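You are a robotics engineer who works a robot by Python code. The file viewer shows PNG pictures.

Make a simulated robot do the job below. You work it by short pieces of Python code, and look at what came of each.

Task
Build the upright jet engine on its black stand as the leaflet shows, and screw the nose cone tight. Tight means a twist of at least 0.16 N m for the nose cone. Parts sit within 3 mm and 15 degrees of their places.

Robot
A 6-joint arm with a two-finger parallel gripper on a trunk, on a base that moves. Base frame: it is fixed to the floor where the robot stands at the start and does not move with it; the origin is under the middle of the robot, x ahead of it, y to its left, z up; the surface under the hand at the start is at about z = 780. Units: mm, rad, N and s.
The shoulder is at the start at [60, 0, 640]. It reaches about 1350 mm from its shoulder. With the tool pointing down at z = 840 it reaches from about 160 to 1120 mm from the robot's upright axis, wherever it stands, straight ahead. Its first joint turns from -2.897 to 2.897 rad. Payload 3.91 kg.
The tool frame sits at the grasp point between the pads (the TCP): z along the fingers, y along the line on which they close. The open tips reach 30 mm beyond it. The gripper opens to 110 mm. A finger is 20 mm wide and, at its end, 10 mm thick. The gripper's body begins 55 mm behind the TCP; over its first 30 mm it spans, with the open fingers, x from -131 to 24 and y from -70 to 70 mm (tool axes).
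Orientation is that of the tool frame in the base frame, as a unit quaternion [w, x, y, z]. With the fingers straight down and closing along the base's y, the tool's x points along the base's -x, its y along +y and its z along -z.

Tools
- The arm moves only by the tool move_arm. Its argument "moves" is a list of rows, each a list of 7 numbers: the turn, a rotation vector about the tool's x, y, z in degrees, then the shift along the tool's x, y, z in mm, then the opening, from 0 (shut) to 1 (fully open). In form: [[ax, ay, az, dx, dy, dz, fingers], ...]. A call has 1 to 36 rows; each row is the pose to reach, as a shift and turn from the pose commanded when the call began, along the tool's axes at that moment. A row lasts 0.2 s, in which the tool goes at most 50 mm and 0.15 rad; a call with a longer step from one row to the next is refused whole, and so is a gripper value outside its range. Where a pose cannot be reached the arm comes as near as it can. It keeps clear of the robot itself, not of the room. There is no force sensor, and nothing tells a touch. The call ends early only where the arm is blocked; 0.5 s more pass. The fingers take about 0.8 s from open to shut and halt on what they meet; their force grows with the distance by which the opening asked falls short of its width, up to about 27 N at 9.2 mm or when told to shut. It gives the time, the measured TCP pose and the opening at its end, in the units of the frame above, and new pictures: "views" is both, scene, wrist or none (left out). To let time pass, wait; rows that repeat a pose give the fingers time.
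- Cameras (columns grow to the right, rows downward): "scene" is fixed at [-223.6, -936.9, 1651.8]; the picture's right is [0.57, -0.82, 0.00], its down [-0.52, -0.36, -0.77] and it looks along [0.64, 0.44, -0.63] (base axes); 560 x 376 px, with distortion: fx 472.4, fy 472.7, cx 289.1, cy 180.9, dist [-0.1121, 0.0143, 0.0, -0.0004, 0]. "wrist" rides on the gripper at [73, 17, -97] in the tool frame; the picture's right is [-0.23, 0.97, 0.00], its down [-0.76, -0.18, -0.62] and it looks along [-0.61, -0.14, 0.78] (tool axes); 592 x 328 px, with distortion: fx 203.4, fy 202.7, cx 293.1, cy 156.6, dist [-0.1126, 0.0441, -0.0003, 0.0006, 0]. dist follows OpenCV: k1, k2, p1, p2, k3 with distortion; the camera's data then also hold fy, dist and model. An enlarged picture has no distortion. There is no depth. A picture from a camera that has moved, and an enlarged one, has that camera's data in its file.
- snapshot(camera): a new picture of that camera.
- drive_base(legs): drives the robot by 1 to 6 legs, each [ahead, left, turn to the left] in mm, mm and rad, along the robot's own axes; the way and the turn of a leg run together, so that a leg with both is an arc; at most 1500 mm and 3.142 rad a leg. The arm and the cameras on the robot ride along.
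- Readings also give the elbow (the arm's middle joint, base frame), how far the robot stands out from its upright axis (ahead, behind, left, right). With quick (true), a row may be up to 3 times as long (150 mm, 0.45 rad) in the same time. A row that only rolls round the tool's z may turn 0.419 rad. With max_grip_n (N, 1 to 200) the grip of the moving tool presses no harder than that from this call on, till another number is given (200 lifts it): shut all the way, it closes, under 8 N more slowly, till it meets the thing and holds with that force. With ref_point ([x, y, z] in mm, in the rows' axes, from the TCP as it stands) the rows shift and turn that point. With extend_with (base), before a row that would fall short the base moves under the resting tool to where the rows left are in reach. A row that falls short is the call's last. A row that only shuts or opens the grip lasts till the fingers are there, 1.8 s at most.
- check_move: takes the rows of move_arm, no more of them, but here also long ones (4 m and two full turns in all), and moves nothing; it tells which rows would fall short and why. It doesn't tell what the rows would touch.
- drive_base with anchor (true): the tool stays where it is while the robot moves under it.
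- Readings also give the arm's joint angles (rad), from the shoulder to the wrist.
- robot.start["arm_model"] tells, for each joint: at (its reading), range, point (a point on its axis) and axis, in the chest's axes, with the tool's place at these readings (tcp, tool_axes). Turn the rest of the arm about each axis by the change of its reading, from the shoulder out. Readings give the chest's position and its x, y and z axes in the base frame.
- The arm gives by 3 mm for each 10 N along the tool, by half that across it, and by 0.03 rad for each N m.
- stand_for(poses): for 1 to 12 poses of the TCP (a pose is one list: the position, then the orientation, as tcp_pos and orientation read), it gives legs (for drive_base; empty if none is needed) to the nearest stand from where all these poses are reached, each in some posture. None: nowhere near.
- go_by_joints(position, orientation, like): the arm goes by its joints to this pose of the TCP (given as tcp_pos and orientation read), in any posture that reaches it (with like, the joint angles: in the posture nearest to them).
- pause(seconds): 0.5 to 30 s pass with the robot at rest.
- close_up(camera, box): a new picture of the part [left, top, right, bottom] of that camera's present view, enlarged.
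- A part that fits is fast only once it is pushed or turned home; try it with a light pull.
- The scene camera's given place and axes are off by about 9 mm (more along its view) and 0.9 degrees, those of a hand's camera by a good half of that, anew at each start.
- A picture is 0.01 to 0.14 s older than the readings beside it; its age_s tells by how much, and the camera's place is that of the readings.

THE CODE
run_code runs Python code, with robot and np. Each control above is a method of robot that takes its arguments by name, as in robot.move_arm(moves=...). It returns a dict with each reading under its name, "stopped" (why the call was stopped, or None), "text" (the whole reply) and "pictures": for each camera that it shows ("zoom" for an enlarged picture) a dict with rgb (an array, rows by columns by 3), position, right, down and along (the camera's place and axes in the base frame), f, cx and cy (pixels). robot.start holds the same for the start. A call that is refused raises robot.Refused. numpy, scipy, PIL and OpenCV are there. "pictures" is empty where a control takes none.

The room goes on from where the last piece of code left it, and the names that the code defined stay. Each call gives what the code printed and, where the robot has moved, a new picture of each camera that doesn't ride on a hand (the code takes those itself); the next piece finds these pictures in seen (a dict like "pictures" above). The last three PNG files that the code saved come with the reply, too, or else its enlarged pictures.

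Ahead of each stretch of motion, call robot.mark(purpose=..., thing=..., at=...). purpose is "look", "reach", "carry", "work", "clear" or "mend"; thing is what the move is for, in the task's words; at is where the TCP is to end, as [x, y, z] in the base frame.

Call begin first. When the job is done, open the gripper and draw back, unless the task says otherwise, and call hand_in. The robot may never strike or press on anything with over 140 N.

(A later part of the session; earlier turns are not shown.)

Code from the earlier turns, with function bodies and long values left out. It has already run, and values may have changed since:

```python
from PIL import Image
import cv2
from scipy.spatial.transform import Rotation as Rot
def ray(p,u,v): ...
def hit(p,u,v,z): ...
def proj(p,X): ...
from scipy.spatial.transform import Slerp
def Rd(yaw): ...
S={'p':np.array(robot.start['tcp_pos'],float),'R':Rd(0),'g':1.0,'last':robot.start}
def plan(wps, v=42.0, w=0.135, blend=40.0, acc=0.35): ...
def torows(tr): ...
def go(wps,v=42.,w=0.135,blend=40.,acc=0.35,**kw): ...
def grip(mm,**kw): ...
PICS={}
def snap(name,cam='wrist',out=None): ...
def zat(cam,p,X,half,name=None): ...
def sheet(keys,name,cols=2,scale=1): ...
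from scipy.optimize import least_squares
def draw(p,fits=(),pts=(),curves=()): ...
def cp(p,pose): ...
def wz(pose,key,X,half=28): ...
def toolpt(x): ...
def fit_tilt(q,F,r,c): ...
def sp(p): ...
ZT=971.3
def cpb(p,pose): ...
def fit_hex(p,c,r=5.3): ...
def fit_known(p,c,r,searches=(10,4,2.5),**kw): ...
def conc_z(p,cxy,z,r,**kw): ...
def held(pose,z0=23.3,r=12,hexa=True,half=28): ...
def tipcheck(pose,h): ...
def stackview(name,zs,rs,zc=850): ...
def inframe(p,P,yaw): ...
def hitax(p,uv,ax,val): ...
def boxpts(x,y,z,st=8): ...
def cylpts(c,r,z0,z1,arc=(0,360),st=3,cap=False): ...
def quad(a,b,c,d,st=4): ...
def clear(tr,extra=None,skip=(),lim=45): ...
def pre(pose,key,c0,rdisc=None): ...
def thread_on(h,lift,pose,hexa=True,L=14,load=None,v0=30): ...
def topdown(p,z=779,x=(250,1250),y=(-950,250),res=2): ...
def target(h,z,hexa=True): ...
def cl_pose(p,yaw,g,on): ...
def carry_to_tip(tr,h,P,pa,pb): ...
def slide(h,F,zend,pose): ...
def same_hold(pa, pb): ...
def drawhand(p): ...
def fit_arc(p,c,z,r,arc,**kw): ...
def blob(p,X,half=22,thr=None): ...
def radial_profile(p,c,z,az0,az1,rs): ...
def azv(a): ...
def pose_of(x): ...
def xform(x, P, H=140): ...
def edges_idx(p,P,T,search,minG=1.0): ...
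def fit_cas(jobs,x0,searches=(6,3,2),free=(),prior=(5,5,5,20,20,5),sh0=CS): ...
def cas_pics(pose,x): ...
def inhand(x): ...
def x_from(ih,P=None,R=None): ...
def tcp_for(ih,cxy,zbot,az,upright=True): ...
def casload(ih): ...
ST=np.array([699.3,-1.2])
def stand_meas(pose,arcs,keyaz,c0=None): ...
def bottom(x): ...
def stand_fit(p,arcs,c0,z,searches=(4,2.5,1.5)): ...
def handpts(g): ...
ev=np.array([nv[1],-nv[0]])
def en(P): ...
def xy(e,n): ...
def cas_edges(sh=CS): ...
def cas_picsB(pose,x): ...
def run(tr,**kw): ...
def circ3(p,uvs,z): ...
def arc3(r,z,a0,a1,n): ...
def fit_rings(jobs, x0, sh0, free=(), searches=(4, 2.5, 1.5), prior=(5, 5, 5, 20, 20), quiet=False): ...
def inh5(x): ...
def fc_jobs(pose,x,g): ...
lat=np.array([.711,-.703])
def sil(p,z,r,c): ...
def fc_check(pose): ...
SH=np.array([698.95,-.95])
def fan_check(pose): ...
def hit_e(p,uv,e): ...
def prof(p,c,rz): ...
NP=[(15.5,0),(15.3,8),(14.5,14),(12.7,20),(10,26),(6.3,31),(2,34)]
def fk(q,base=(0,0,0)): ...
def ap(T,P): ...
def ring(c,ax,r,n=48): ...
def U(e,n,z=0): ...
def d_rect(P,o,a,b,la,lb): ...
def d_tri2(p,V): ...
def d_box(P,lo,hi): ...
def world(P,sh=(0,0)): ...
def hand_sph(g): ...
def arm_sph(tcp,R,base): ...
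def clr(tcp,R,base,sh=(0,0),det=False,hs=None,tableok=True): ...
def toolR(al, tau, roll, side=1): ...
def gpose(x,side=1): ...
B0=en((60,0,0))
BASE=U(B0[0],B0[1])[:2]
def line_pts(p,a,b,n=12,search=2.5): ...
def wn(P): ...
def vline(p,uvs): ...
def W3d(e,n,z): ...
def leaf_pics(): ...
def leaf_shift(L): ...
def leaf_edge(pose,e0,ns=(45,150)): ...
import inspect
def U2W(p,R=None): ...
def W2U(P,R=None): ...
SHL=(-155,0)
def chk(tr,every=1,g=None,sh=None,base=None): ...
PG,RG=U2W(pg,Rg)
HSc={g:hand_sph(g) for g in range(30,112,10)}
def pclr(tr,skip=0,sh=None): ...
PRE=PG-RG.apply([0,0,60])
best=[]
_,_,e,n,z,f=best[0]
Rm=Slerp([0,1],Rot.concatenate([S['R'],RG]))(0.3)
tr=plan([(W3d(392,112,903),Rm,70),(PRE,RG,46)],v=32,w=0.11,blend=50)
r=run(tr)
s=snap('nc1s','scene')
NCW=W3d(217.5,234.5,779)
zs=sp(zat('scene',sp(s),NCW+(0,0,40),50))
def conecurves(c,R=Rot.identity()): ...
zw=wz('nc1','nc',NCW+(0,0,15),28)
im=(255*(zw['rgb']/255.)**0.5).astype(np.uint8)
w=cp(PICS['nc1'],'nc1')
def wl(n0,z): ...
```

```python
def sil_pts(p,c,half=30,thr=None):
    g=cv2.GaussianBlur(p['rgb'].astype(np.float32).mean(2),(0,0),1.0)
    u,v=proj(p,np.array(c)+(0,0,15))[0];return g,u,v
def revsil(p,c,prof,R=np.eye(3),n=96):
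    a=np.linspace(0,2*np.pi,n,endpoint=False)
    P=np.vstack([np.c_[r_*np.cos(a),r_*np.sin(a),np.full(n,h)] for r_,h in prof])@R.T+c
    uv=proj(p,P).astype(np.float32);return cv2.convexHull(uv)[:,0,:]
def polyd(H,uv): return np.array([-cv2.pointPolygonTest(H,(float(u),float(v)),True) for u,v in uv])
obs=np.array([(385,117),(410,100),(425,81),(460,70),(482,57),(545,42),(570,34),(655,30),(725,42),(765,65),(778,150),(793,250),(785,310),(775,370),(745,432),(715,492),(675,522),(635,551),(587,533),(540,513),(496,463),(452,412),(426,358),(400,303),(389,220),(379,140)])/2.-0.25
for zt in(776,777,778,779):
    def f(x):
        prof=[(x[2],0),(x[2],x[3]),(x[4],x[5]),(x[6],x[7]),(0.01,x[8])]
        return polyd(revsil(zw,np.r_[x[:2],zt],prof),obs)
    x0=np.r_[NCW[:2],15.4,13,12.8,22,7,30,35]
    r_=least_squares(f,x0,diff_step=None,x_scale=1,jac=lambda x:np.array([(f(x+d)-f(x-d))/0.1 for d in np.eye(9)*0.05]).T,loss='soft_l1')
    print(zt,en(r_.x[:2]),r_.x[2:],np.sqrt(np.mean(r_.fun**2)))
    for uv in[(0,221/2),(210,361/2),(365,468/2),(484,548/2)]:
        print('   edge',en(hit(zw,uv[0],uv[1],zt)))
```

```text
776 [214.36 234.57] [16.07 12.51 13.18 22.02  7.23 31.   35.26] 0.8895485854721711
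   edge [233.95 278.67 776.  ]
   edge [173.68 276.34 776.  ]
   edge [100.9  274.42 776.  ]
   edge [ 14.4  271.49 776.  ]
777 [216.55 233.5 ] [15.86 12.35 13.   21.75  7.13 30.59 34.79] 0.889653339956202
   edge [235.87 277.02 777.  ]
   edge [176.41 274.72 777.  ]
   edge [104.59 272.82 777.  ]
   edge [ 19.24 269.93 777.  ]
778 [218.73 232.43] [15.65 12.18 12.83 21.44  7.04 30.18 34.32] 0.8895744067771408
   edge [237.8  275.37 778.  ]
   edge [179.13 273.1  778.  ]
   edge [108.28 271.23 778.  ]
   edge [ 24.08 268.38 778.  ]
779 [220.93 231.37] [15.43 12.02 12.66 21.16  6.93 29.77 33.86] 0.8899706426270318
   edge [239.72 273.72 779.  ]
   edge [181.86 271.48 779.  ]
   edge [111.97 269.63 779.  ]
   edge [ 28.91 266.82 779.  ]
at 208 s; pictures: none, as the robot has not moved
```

```python
NP=[(15.4,0),(15.4,12),(12.7,21.2),(6.95,29.8),(0.01,34)]
NCU=U(218.8,232.5,778.5)
pg,Rg,_=gpose(np.r_[21.8,49.8,-3,17,21,B0[:2]],1);PG,RG=U2W(pg,Rg)
print(clr(pg,Rg,BASE,SHL,det=True,hs=hand_sph(46)))
r=go([(PG,RG,46)],v=14,acc=0.4)
w=snap('nc2','wrist','/tmp/w.png');s=snap('nc2s','scene')
NCW=U2W(NCU)
zw=wz('nc2','nc',NCW+(0,0,15),45);zs=sp(zat('scene',sp(s),NCW+(0,0,40),50))
sheet([draw(zw,curves=conecurves(NCW)),(255*(zw['rgb']/255.)**0.5).astype(np.uint8),zs['rgb']],'/tmp/a.png')
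```

```text
({('f2', 'prop'): 31.9, ('f2b', 'prop'): 33.5, ('copper', 'wall'): 13.6, ('rail', 'wall'): 13.7, ('f1', 'wall'): 20.0, ('f1b', 'wall'): 22.0, ('cam', 'table'): 11.1, ('cambr', 'table'): 22.7, ('f2', 'table'): 39.7}, 1.28, 0)
t 209.4 tcp [921.8, -491.6, 811.5] cmd [ 920.7  -491.45  809.05] yaw 45.5 rerr [0.13 0.04 0.27] grip 46.8 q [0.675, 0.695, 0.0, 1.173, 0.913, 1.276, -1.772]
at 209 s; pictures: scene, w.png, a.png
```

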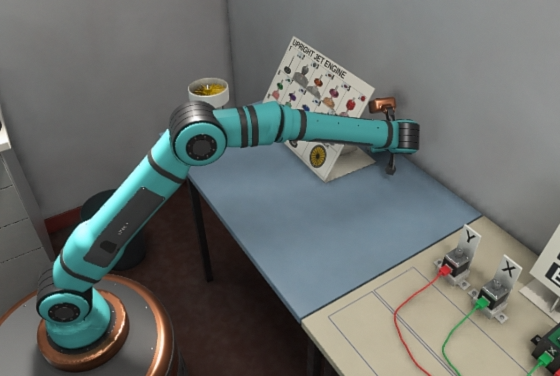

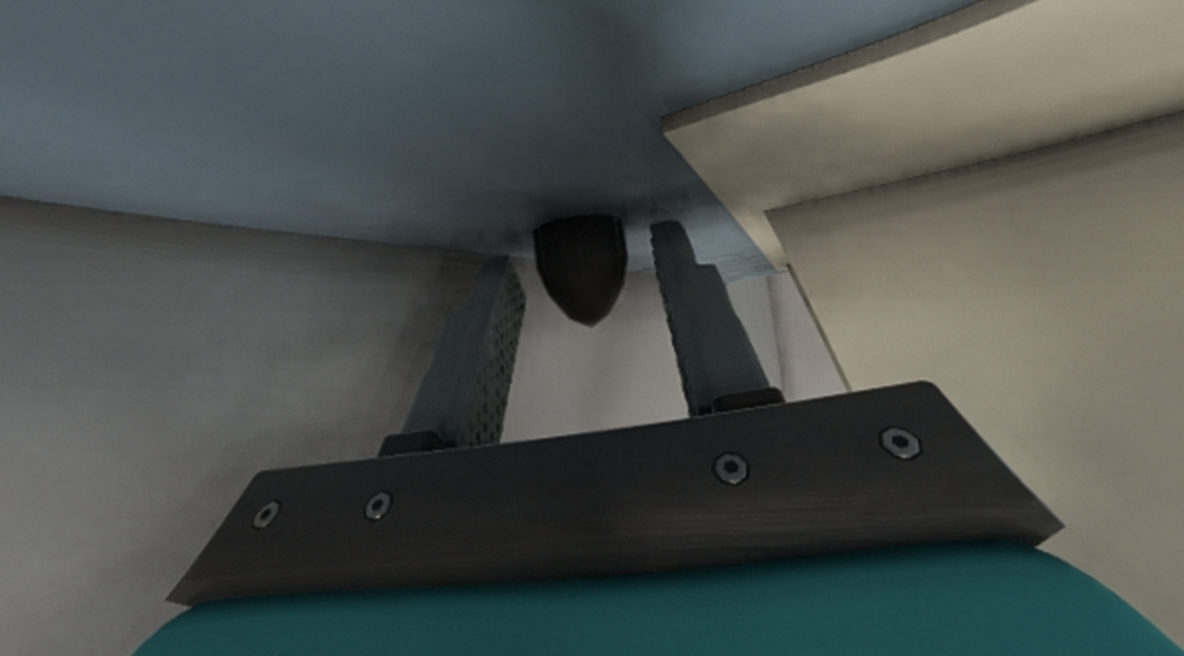

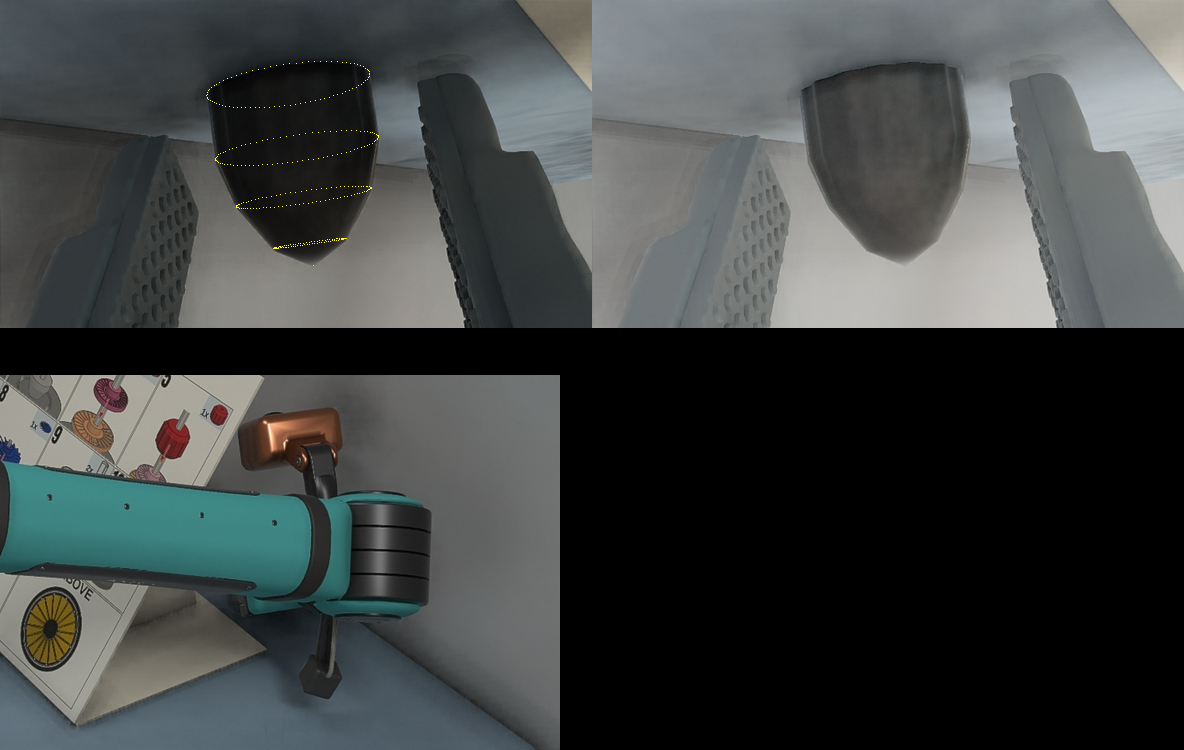

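```python
r=grip(0,max_grip_n=16)
w=snap('nc3','wrist','/tmp/w.png')
zw=wz('nc3','nc',NCW+(0,0,15),45)
sheet([draw(zw,curves=conecurves(NCW)),(255*(zw['rgb']/255.)**0.5).astype(np.uint8)],'/tmp/a.png')
```

```text
t 210.4 tcp [921.7, -491.0, 811.1] cmd [ 920.7  -491.45  809.05] yaw 45.3 rerr [0.06 0.06 0.09] grip 31.0 q [0.675, 0.695, 0.0, 1.173, 0.913, 1.274, -1.773]
at 210 s; pictures: scene, w.png, a.png
```

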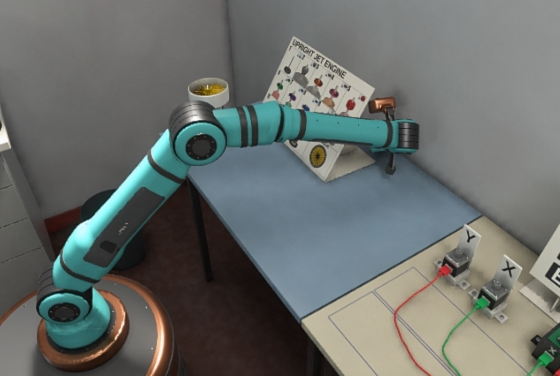

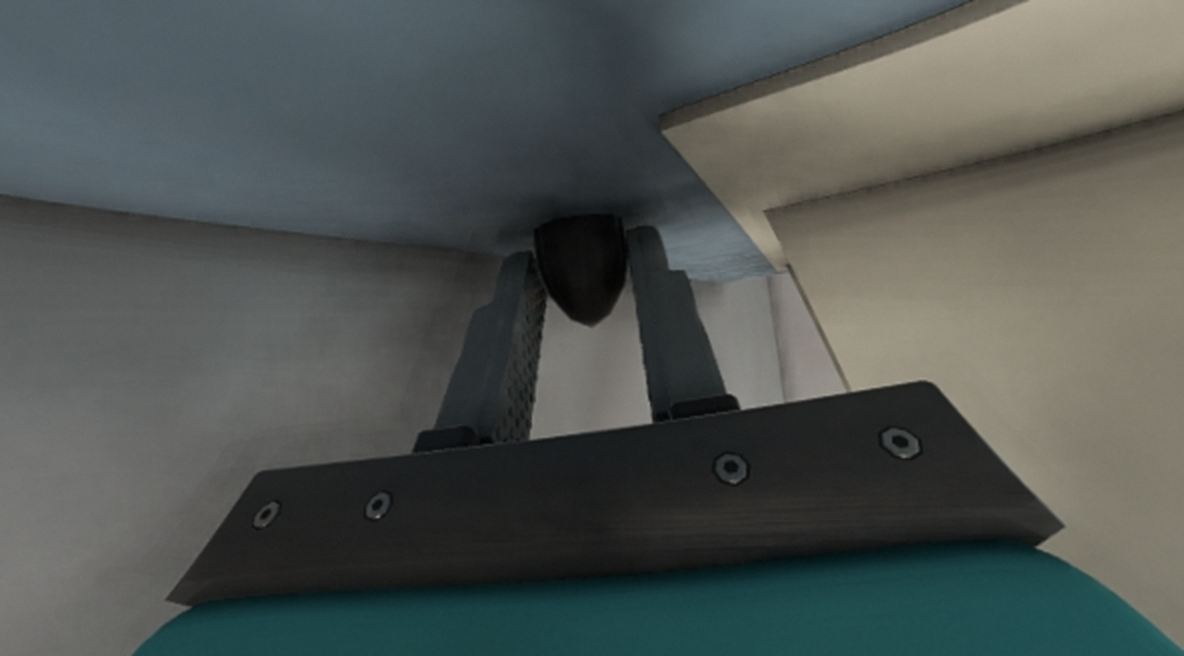

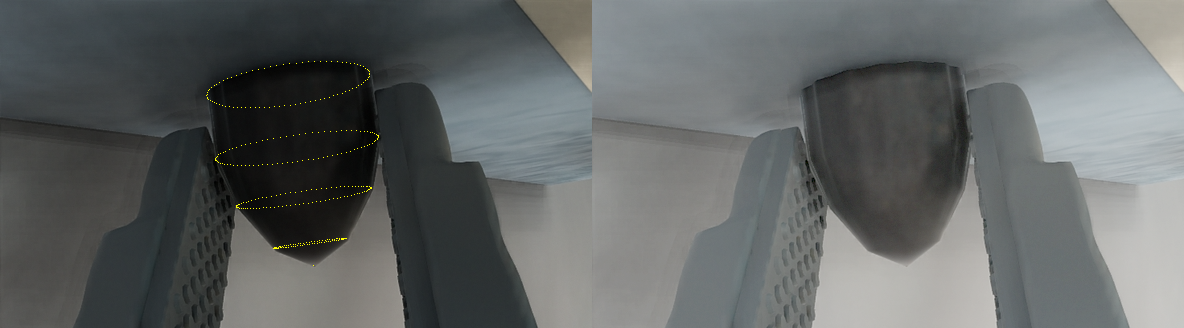

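```python
CT=S['R'].inv().apply(NCW-S['p']);CA=S['R'].inv().apply([0,0,1.]);print('cone base in tool',CT,'axis',CA)
def leanR(yaw,tau): return Rd(yaw)*Rot.from_euler('y',tau,degrees=True)
for t in(-49.8,49.8): print(t,(leanR(45.4,t).inv()*S['R']).as_rotvec(degrees=True))
```

```text
cone base in tool [12.97  0.68 31.97] axis [-0.76 -0.04 -0.65]
-49.8 [ 1.6   0.04 -1.64]
49.8 [  2.61 -99.54   0.18]
at 210 s; pictures: none, as the robot has not moved
```

```python
NC2=W3d(240,-125,779)
R2=leanR(62,-49.8);P2=NC2-R2.apply(CT*[1,0,1])
Rm=Slerp([0,1],Rot.concatenate([S['R'],R2]))
wps=[(S['p']+(0,0,10)-S['R'].apply([0,0,12]),None,0),(W3d(352,165,850),None,0),(W3d(385,40,860),Rm(0.4),0),(P2+(0,0,45)+np.r_[ev*22,0],R2,0),(P2+(0,0,9),R2,0)]
tr=plan(wps,v=[18,34,40,40,22],w=0.1,blend=55)
chk([(a,b,31/110) for a,b,c in tr])
print(robot.check_move(moves=torows(tr))['text'])
p,Ru=W2U(P2,Rd(62));print(clr(W2U(NC2+(0,0,32)),Ru,BASE,SHL,det=True,hs=hand_sph(44)))
```

```text
0 [235. 226. 812.] q5 1.28 over 0 [(('cam', 'table'), 13.7), (('copper', 'wall'), 14.1), (('rail', 'wall'), 14.2), (('cambr', 'table'), 25.2)]
1 [239. 225. 819.] q5 1.29 over 0 [(('copper', 'wall'), 15.7), (('rail', 'wall'), 15.8), (('cam', 'table'), 21.3), (('f1', 'wall'), 29.1)]
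2 [254. 217. 829.] q5 1.31 over 0 [(('copper', 'wall'), 23.6), (('rail', 'wall'), 23.7), (('cam', 'table'), 31.3), (('f1', 'wall'), 37.0)]
3 [282. 202. 835.] q5 1.33 over 0 [(('copper', 'leaf'), 32.0), (('cam', 'table'), 37.2), (('copper', 'wall'), 39.3), (('rail', 'wall'), 39.4)]
4 [310. 187. 841.] q5 1.36 over 0 [(('copper', 'leaf'), 28.3)]
5 [335. 167. 847.] q5 1.38 over 0 [(('copper', 'leaf'), 28.3)]
6 [356. 138. 852.] q5 1.41 over 0 [(('copper', 'leaf'), 27.5)]
7 [368. 103. 855.] q5 1.45 over 0 []
8 [375.  65. 858.] q5 1.48 over 0 []
9 [371.  27. 859.] q5 1.5 over 0 []
10 [355.  -7. 858.] q5 1.5 over 0 []
11 [334. -39. 857.] q5 1.51 over 0 []
12 [313. -72. 856.] q5 1.51 over 0 []
13 [ 292. -104.  855.] q5 1.51 over 0 []
14 [ 273. -125.  845.] q5 1.49 over 0 []
15 [ 263. -126.  831.] q5 1.47 over 0 [(('cam', 'table'), 32.7)]
16 [ 258. -126.  822.] q5 1.45 over 0 [(('cam', 'table'), 23.7), (('cambr', 'table'), 35.9)]
17 [ 256. -126.  819.] q5 1.45 over 0 [(('cam', 'table'), 20.7), (('cambr', 'table'), 32.9)]
every row is in reach
({}, 1.11, 0)
at 210 s; pictures: scene
```

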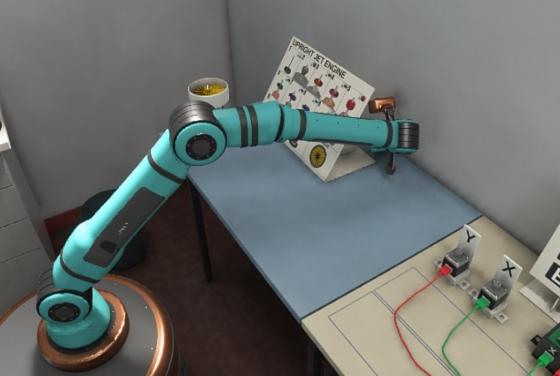

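```python
robot.mark(purpose='carry',thing='nose cone',at=[float(x) for x in P2])
r=run(tr)
w=snap('nc4','wrist','/tmp/w.png');s=snap('nc4s','scene')
C=toolpt(CT*[1,0,1])
zw=wz('nc4','nc',C+(0,0,15),45);zs=sp(zat('scene',sp(s),C+(0,0,30),32))
sheet([draw(zw,curves=conecurves(C)),(255*(zw['rgb']/255.)**0.5).astype(np.uint8),zs['rgb']],'/tmp/a.png')
```

```text
t 214.4 tcp [592.1, -362.3, 821.8] cmd [ 591.64 -363.34  818.54] yaw 61.8 rerr [-0.07 -0.15 -0.23] grip 31.0 q [0.831, 0.237, 0.0, 1.887, 0.815, 1.443, -2.204]
at 214 s; pictures: scene, w.png, a.png
```

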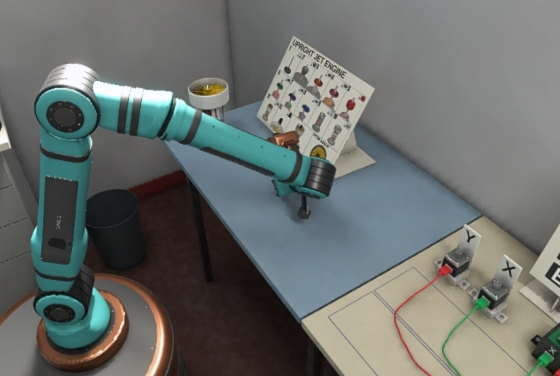

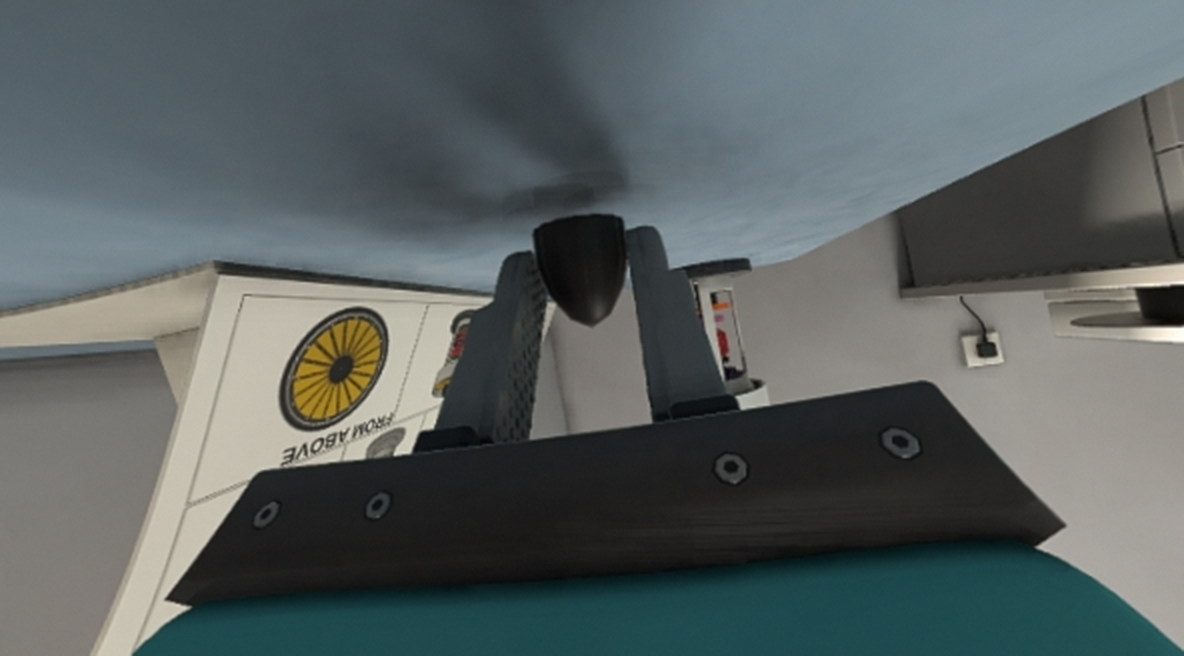

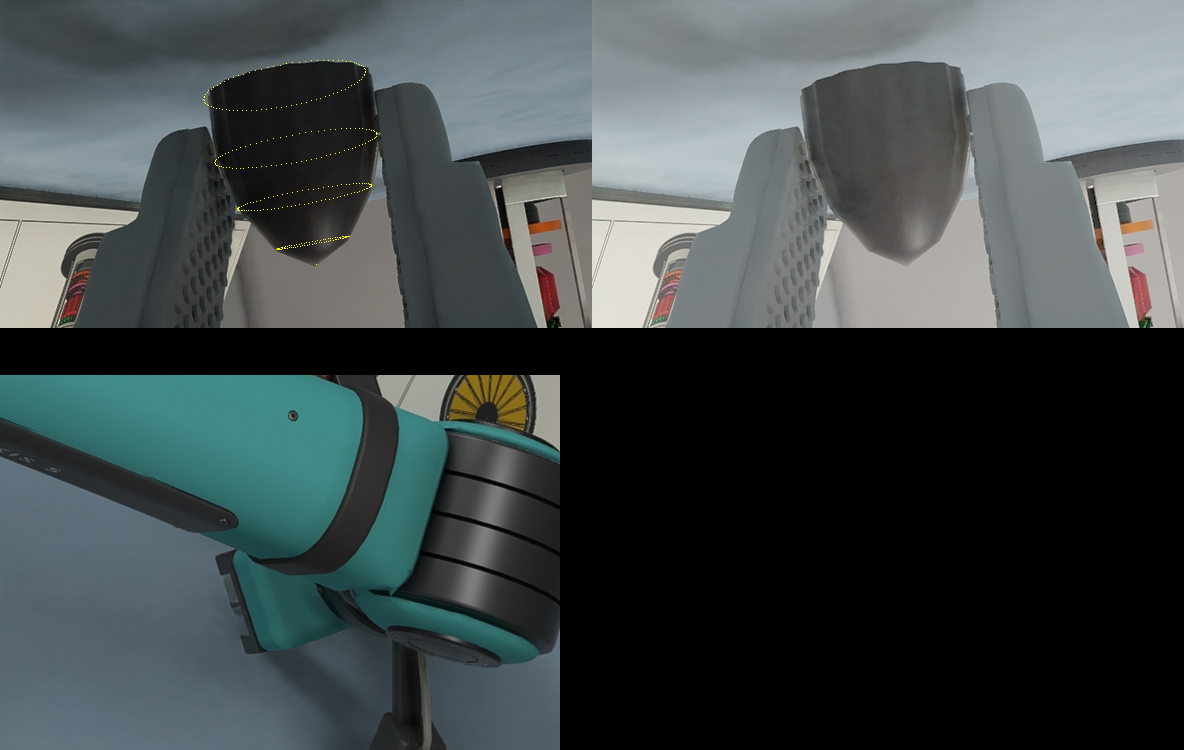

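```python
r=go([(S['p']+(0,0,-10.2),None,0)],v=5,acc=0.5)
w=snap('nc5','wrist');C=toolpt(CT)
zw=wz('nc5','nc',C+(0,0,15),45)
sheet([draw(zw,curves=conecurves(C)),(255*(zw['rgb']/255.)**0.5).astype(np.uint8)],'/tmp/a.png');print(C)
```

```text
t 215.5 tcp [593.6, -362.2, 812.2] cmd [ 591.64 -363.34  808.34] yaw 61.8 rerr [ 0.02 -0.09 -0.19] grip 31.0 q [0.831, 0.246, 0.0, 1.895, 0.819, 1.433, -2.217] 
[ 598.57 -348.85  777.8 ]
at 215 s; pictures: scene, a.png
```

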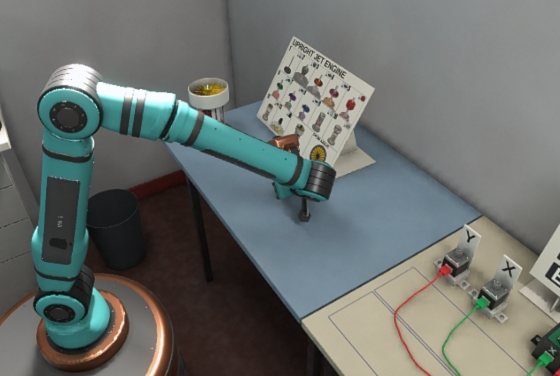

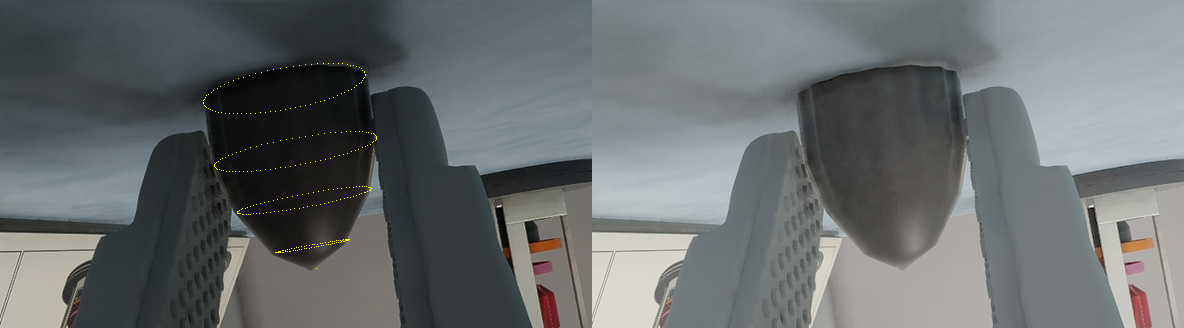

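```python
NC2=C.copy();NC2[2]=778.0
PV=NC2+(0,0,35)
robot.mark(purpose='reach',thing='nose cone',at=[float(x) for x in PV])
Rm=Slerp([0,1],Rot.concatenate([S['R'],Rd(72)]))
tr=[(S['p'].copy(),S['R'],46/110)]
S0=S['g'];S['g']=46/110
tr+=plan([((S['p']+PV)/2+(0,0,4.5),Rm(0.5),46),(PV,72,46)],v=20,w=0.11,blend=5)
S['g']=S0
for P,R,g in tr:
    F=np.array([P+R.apply([x,y,30]) for x in(-10,10) for y in(-33,-23,23,33)]);print(np.round(F[:,2].min()-778,1),np.round(R.inv().apply(NC2+(0,0,34)-P),1),end=' | ')
print(robot.check_move(moves=torows(tr))['text'])
r=run(tr)
w=snap('nc6','wrist','/tmp/w.png')
zw=wz('nc6','nc',NC2+(0,0,15),40)
sheet([draw(zw,curves=conecurves(NC2)),(255*(zw['rgb']/255.)**0.5).astype(np.uint8)],'/tmp/a.png')
```

```text
3.3 [-13.2   0.7   9.9] | 3.3 [-12.9   0.6   9.6] | 3.2 [-12.1   0.4   8.7] | 3.2 [-10.6   0.1   7.6] | 3.7 [-8.7 -0.1  6.7] | 4.1 [-7.  -0.3  5.9] | 4.2 [-5.5 -0.3  4.8] | 4.2 [-4.2 -0.4  3.6] | 4.2 [-2.7 -0.3  2.3] | 4.5 [-1.3 -0.2  1.5] | 4.9 [-0.3 -0.   1.1] | 5.0 [0. 0. 1.] | every row is in reach
t 218.6 tcp [598.6, -348.0, 815.7] cmd [ 598.57 -348.85  813.  ] yaw 72.2 rerr [ 0.23 -0.12  0.18] grip 45.9 q [0.576, 0.136, 0.0, 1.887, 0.005, 1.115, -1.836]
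at 219 s; pictures: scene, w.png, a.png
```

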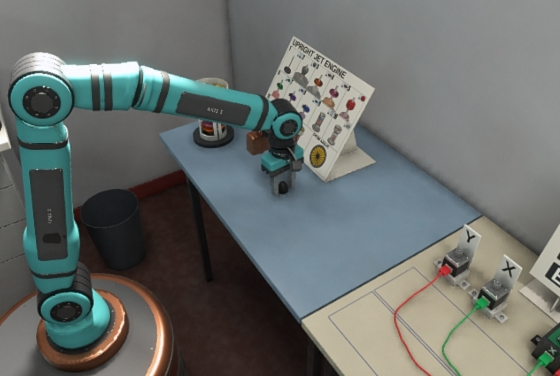

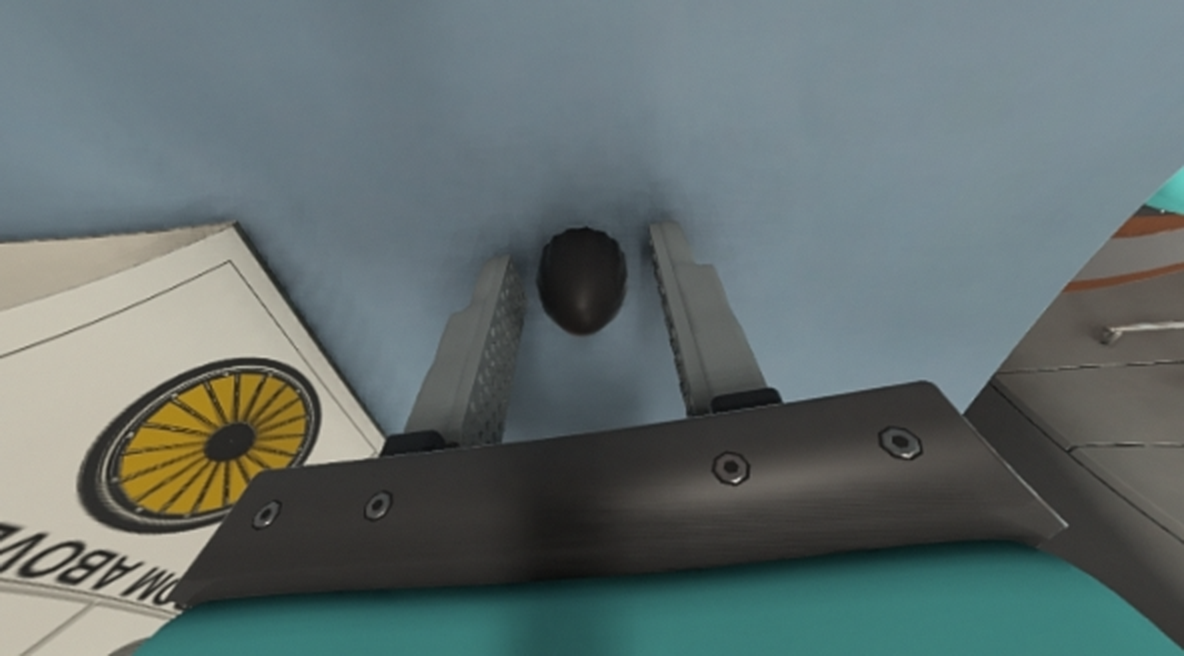

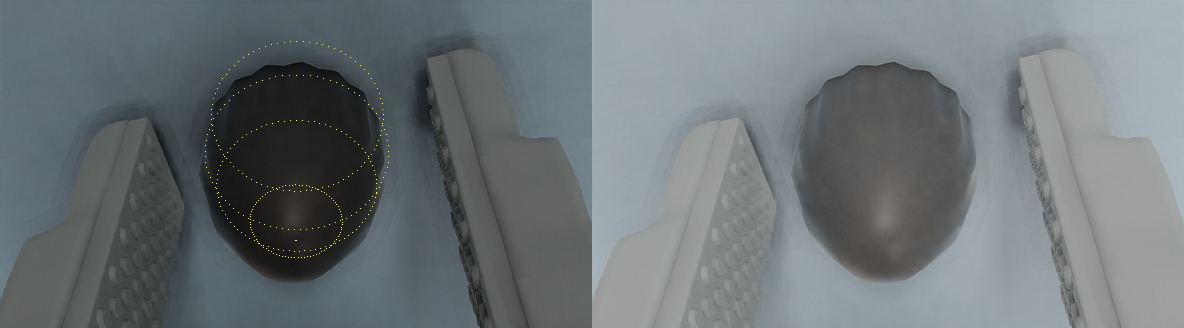

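```python
def cone_sil(p,c,prof,R=np.eye(3),search=8,n=120,minG=1.0):
    H=revsil(p,c,prof,R);d=np.r_[0,np.cumsum(np.linalg.norm(np.diff(np.vstack([H,H[:1]]),axis=0),axis=1))]
    t=np.linspace(0,d[-1],n,endpoint=False);Hc=np.vstack([H,H[:1]]);f=lambda t:np.c_[np.interp(t%d[-1],d,Hc[:,0]),np.interp(t%d[-1],d,Hc[:,1])]
    P=f(t);T=f(t+2)-f(t-2);T/=np.linalg.norm(T,axis=1)[:,None];N=np.c_[T[:,1],-T[:,0]]
    if np.mean(np.sum(N*(P-P.mean(0)),1))<0:N=-N
    from scipy.ndimage import map_coordinates
    img=p['rgb'].astype(np.float32);g=cv2.GaussianBlur(img[:,:,2]*.6+img[:,:,1]*.4,(0,0),0.9);ss=np.arange(-search,search+.01,.25);out=[]
    for a,b in zip(P,N):
        q=a+ss[:,None]*b;v=map_coordinates(g,[q[:,1],q[:,0]],order=1,mode='nearest');G=np.gradient(v)*4;k=np.argmax(G)
        if G[k]>minG and 0<k<len(ss)-1: out.append(q[k])
    return np.array(out)
def numjac(f,h): return lambda x:np.array([(f(x+d)-f(x-d))/(2*h) for d in np.eye(len(x))*h]).T
def fit_cone(p,c,prof,free='xyz',searches=(25,8,4),R=np.eye(3)):
    c=np.array(c,float)
    for se in searches:
        uv=cone_sil(p,c,prof,R,search=se)
        if free=='xyz': f=lambda x:polyd(revsil(p,x,prof,R),uv);x0=c
        else: f=lambda x:polyd(revsil(p,np.r_[x,c[2]],prof,R),uv);x0=c[:2]
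        r_=least_squares(f,x0,jac=numjac(f,.05),loss='cauchy',f_scale=se/4);c[:len(x0)]=r_.x
    return c,uv,np.median(np.abs(r_.fun))
zw=wz('nc6','nc',NC2+(0,0,15)+S['R'].apply([-4,0,0]),30)
for k in(1,1.02,1.04):
    pr=[(a*k,b*k) for a,b in NP]
    c,uv,e=fit_cone(zw,NC2+S['R'].apply([-4,0,0]),pr,searches=(14,6,4));print(k,c,S['R'].inv().apply(c-S['p']),e,len(uv))
s=snap('nc6s','scene');zs=sp(zat('scene',sp(s),NC2+(0,0,17),22))
im=draw(zw,fits=[dict(uv=uv)])
sheet([im,(255*(zw['rgb']/255.)**0.5).astype(np.uint8),zs['rgb']],'/tmp/a.png')
```

```text
1 [ 600.49 -346.94  781.05] [-2.4  -1.23 31.95] 0.9231951103638896 112
1.02 [ 601.32 -345.63  778.56] [-3.91 -1.62 34.44] 0.9678043098218216 112
1.04 [ 602.16 -344.33  776.09] [-5.41 -2.02 36.91] 0.9399581063681395 112
at 219 s; pictures: a.png
```

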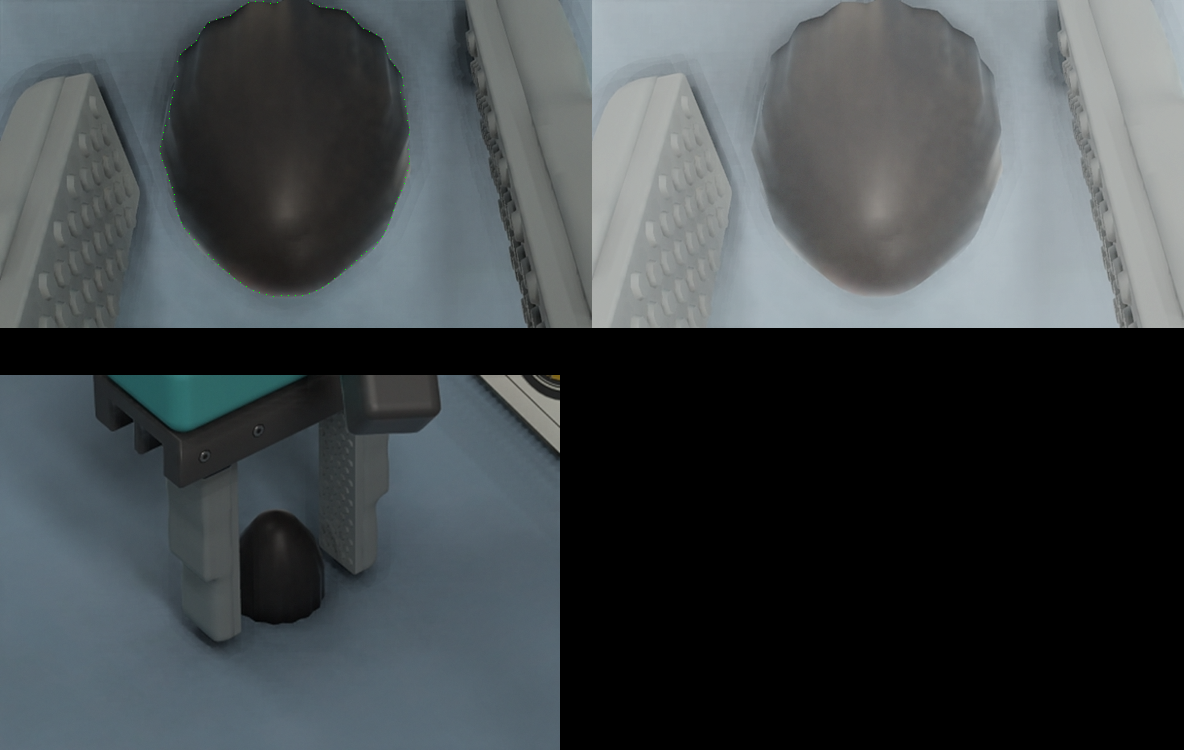

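```python
zs=sp(zat('scene',sp(s),NC2+(0,0,17),18))
def fingercurves(g):
    out=[]
    for sgn in(-1,1):
        a,b=sgn*g/2,sgn*(g/2+10)
        Q=np.array([[-10,a,30],[10,a,30],[10,b,30],[-10,b,30],[-10,a,30]],float)
        for i in range(4):
            out.append(np.array([toolpt(x) for x in np.linspace(Q[i],Q[i+1],20)]));out.append(np.array([toolpt(x) for x in np.linspace(Q[i],Q[i]-(0,0,25),15)]))
    return out
big=lambda im,k=2:np.array(Image.fromarray(im).resize((im.shape[1]*k,im.shape[0]*k),Image.LANCZOS))
gam=lambda im,g=0.5:(255*(im/255.)**g).astype(np.uint8)
z2=dict(zs);z2['rgb']=gam(zs['rgb'],.6)
c102=np.array([601.32,-345.63,778.56])
NP0=list(NP);NP=[(a*1.02,b*1.02) for a,b in NP0]
Image.fromarray(big(draw(z2,curves=fingercurves(46)+conecurves(c102)))).save('/tmp/a.png')
Image.fromarray(big(z2['rgb'])).save('/tmp/b.png')
zw=wz('nc6','nc',NC2+(0,0,10),42);z3=dict(zw);z3['rgb']=gam(zw['rgb'],.6)
Image.fromarray(big(draw(z3,curves=fingercurves(46)+conecurves(c102)))).save('/tmp/c.png')
```

```text
at 219 s; pictures: a.png, b.png, c.png
```

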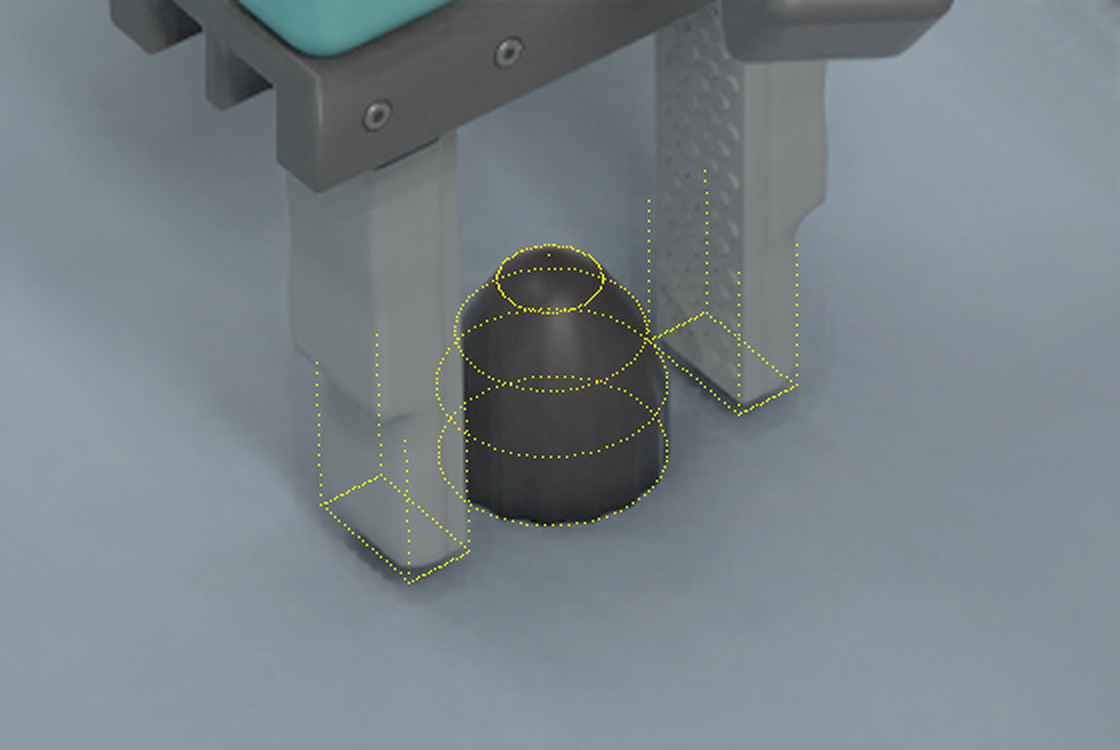

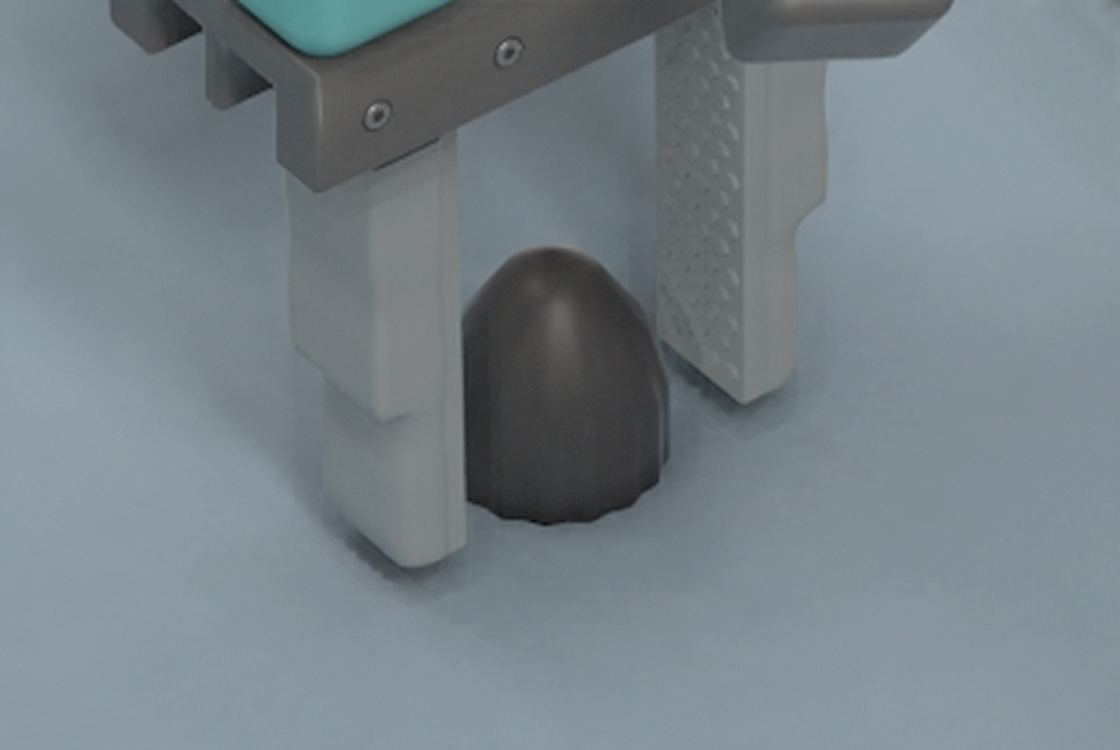

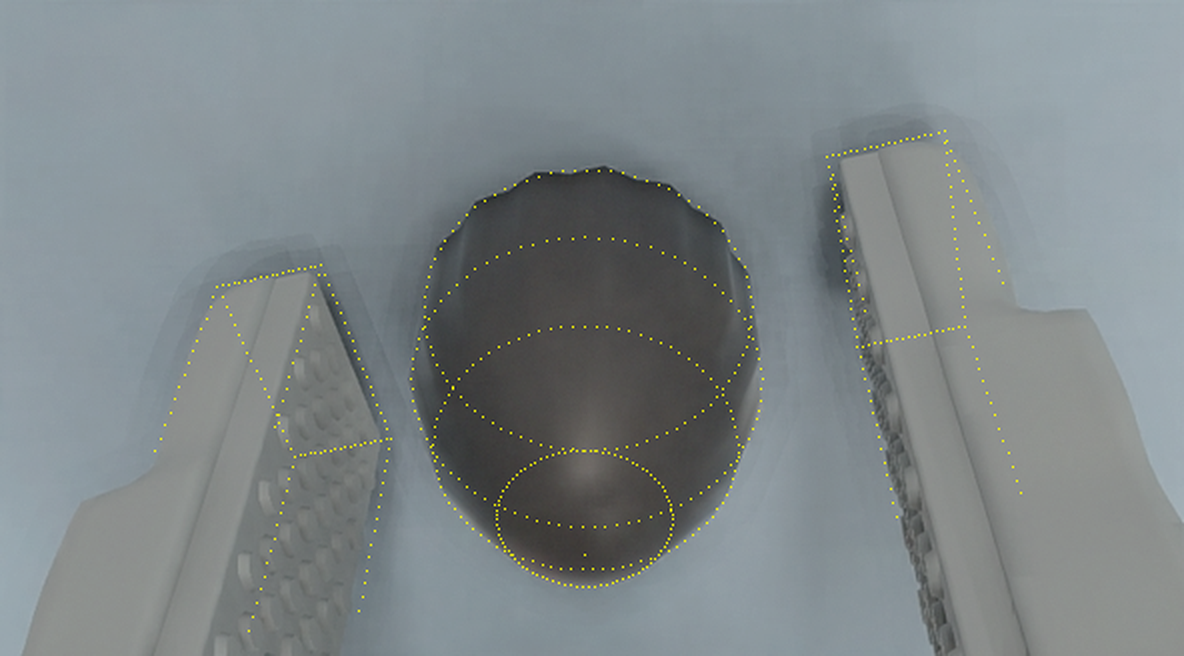

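```python
NC2=c102.copy()
r=go([(NC2+(0,0,31.6),None,40)],v=5,acc=0.5)
r=grip(0,max_grip_n=18)
w=snap('nc7','wrist');zw=wz('nc7','nc',NC2+(0,0,10),42)
c,uv,e=fit_cone(zw,NC2,NP,searches=(8,4,3));print(c,S['R'].inv().apply(c-S['p']),e,len(uv))
c2,uv,e=fit_cone(zw,NC2,NP,free='xy',searches=(8,4,3));print(c2,S['R'].inv().apply(c2-S['p']),e,len(uv))
z3=dict(zw);z3['rgb']=gam(zw['rgb'],.6)
Image.fromarray(big(draw(z3,fits=[dict(uv=uv)],curves=conecurves(c2)[:1]))).save('/tmp/c.png')
s=snap('nc7s','scene');zs=sp(zat('scene',sp(s),NC2+(0,0,17),18));z2=dict(zs);z2['rgb']=gam(zs['rgb'],.6)
Image.fromarray(big(draw(z2,curves=conecurves(c2)[:1]))).save('/tmp/a.png')
```

```text
t 219.6 tcp [602.3, -344.7, 814.2] cmd [ 601.32 -345.63  810.16] yaw 72.2 rerr [ 0.13 -0.19  0.18] grip 40.3 q [0.569, 0.138, 0.0, 1.89, 0.002, 1.108, -1.827] 
t 220.7 tcp [602.7, -344.2, 813.9] cmd [ 601.32 -345.63  810.16] yaw 72.2 rerr [ 0.16 -0.03  0.18] grip 30.5 q [0.567, 0.14, 0.0, 1.888, 0.003, 1.112, -1.827] 
[ 601.15 -346.    778.8 ] [ 0.4   0.05 31.36] 0.6371895367239457 111
[ 601.25 -345.86  778.56] [ 0.25 -0.   31.6 ] 0.8053397505547416 111
at 221 s; pictures: scene, c.png, a.png
```

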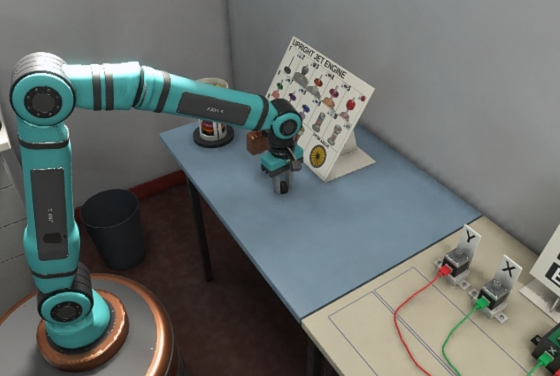

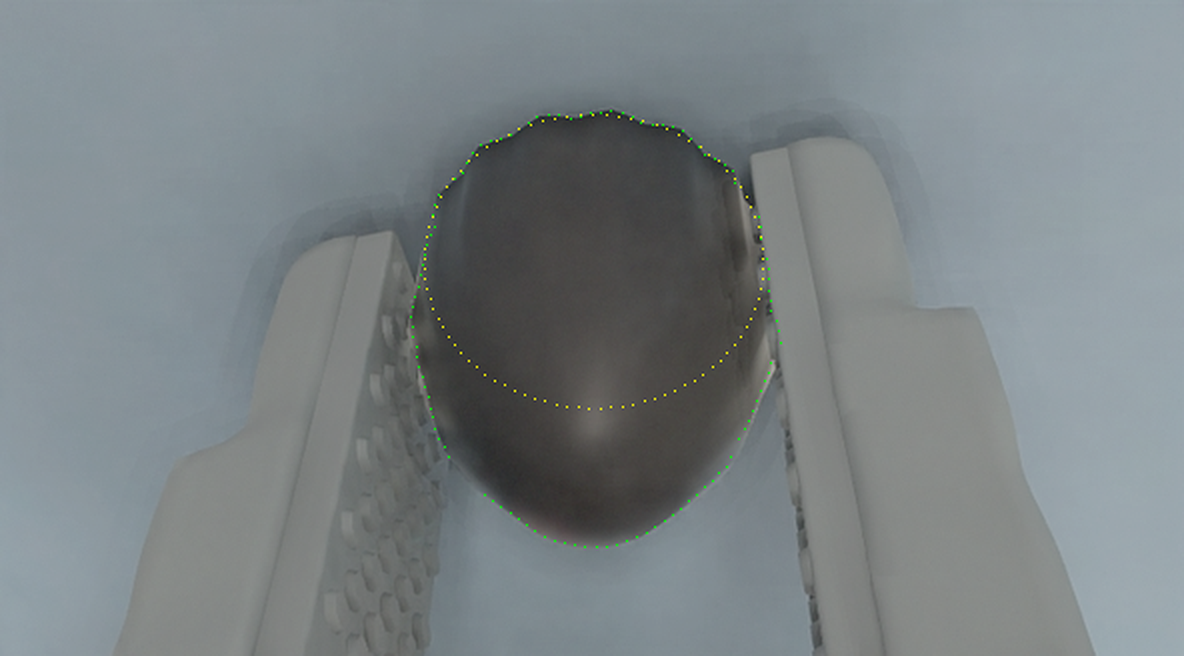

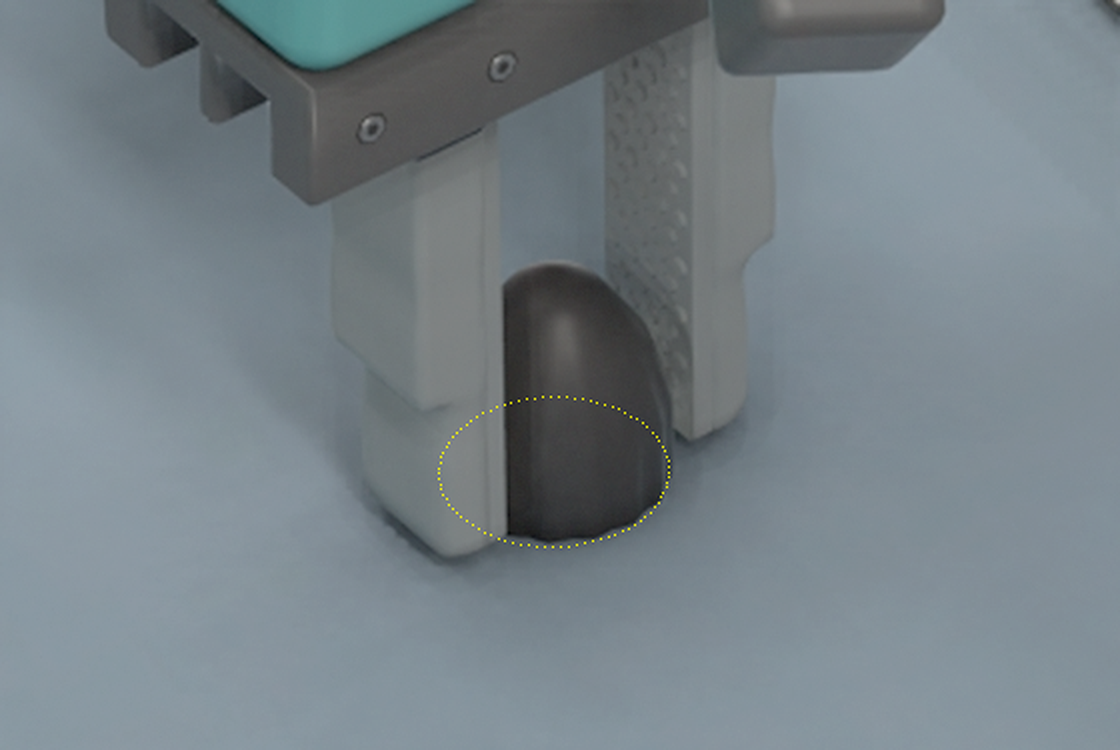

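```python
CT=np.array([0.3,0,31.5])
a=cp(PICS['nc4'],'nc4');b=cp(PICS['nc1'],'nc1');c=sp(PICS['nc7s'])
rays=[(a['position'],ray(a,563/2,400/2)),(b['position'],ray(b,768/2,300/2)),(c['position'],ray(c,230,50))]
A=[];bb=[]
for o,d in rays:
    n=np.array([-d[1],d[0]]);n/=np.linalg.norm(n);A.append(n);bb.append(n@o[:2])
X=np.linalg.lstsq(np.array(A),np.array(bb),rcond=None)[0];print('corner',en(X),np.array(A)@X-bb)
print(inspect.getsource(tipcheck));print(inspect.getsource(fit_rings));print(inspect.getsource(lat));print(SH,ST,ZT)
print([ (j['range']) for j in robot.start['arm_model']['joints']] if 'joints' in robot.start['arm_model'] else robot.start['arm_model'].keys())
print([k for k in PICS.keys()][-40:])
```

```text
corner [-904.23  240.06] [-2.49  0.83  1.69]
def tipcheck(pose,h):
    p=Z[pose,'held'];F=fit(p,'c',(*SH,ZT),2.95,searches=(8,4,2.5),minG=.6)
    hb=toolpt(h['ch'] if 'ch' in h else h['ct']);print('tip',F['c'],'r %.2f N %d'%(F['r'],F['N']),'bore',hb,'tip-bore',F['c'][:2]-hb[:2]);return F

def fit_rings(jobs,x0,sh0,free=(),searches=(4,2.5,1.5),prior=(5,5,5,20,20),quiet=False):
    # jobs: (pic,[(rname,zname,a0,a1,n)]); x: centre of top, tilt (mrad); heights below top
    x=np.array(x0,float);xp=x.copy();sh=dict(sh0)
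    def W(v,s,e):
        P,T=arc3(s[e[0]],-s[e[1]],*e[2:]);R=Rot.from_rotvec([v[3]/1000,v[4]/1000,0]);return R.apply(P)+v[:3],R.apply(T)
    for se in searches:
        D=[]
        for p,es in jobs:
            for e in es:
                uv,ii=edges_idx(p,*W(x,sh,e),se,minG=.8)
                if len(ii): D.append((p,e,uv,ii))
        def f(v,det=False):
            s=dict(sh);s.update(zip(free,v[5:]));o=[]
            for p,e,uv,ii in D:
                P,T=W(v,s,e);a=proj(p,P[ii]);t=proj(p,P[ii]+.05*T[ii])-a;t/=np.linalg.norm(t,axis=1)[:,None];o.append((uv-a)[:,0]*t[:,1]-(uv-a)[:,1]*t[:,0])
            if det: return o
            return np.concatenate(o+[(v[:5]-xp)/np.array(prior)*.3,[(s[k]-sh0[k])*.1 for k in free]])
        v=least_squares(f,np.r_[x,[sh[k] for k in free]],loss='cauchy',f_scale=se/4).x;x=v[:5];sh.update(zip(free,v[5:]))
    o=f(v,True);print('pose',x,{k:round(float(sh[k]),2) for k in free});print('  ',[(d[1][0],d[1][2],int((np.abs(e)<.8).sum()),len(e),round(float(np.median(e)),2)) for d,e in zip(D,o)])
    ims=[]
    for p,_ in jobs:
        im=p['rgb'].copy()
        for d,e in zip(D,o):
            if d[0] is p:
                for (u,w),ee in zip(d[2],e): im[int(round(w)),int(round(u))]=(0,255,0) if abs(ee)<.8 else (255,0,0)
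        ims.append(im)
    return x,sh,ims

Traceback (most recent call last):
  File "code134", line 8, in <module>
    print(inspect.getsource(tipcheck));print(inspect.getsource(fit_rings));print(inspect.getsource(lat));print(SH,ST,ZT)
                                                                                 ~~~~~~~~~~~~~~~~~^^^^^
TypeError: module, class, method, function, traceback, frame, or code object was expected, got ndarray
at 221 s; pictures: none, as the robot has not moved
```

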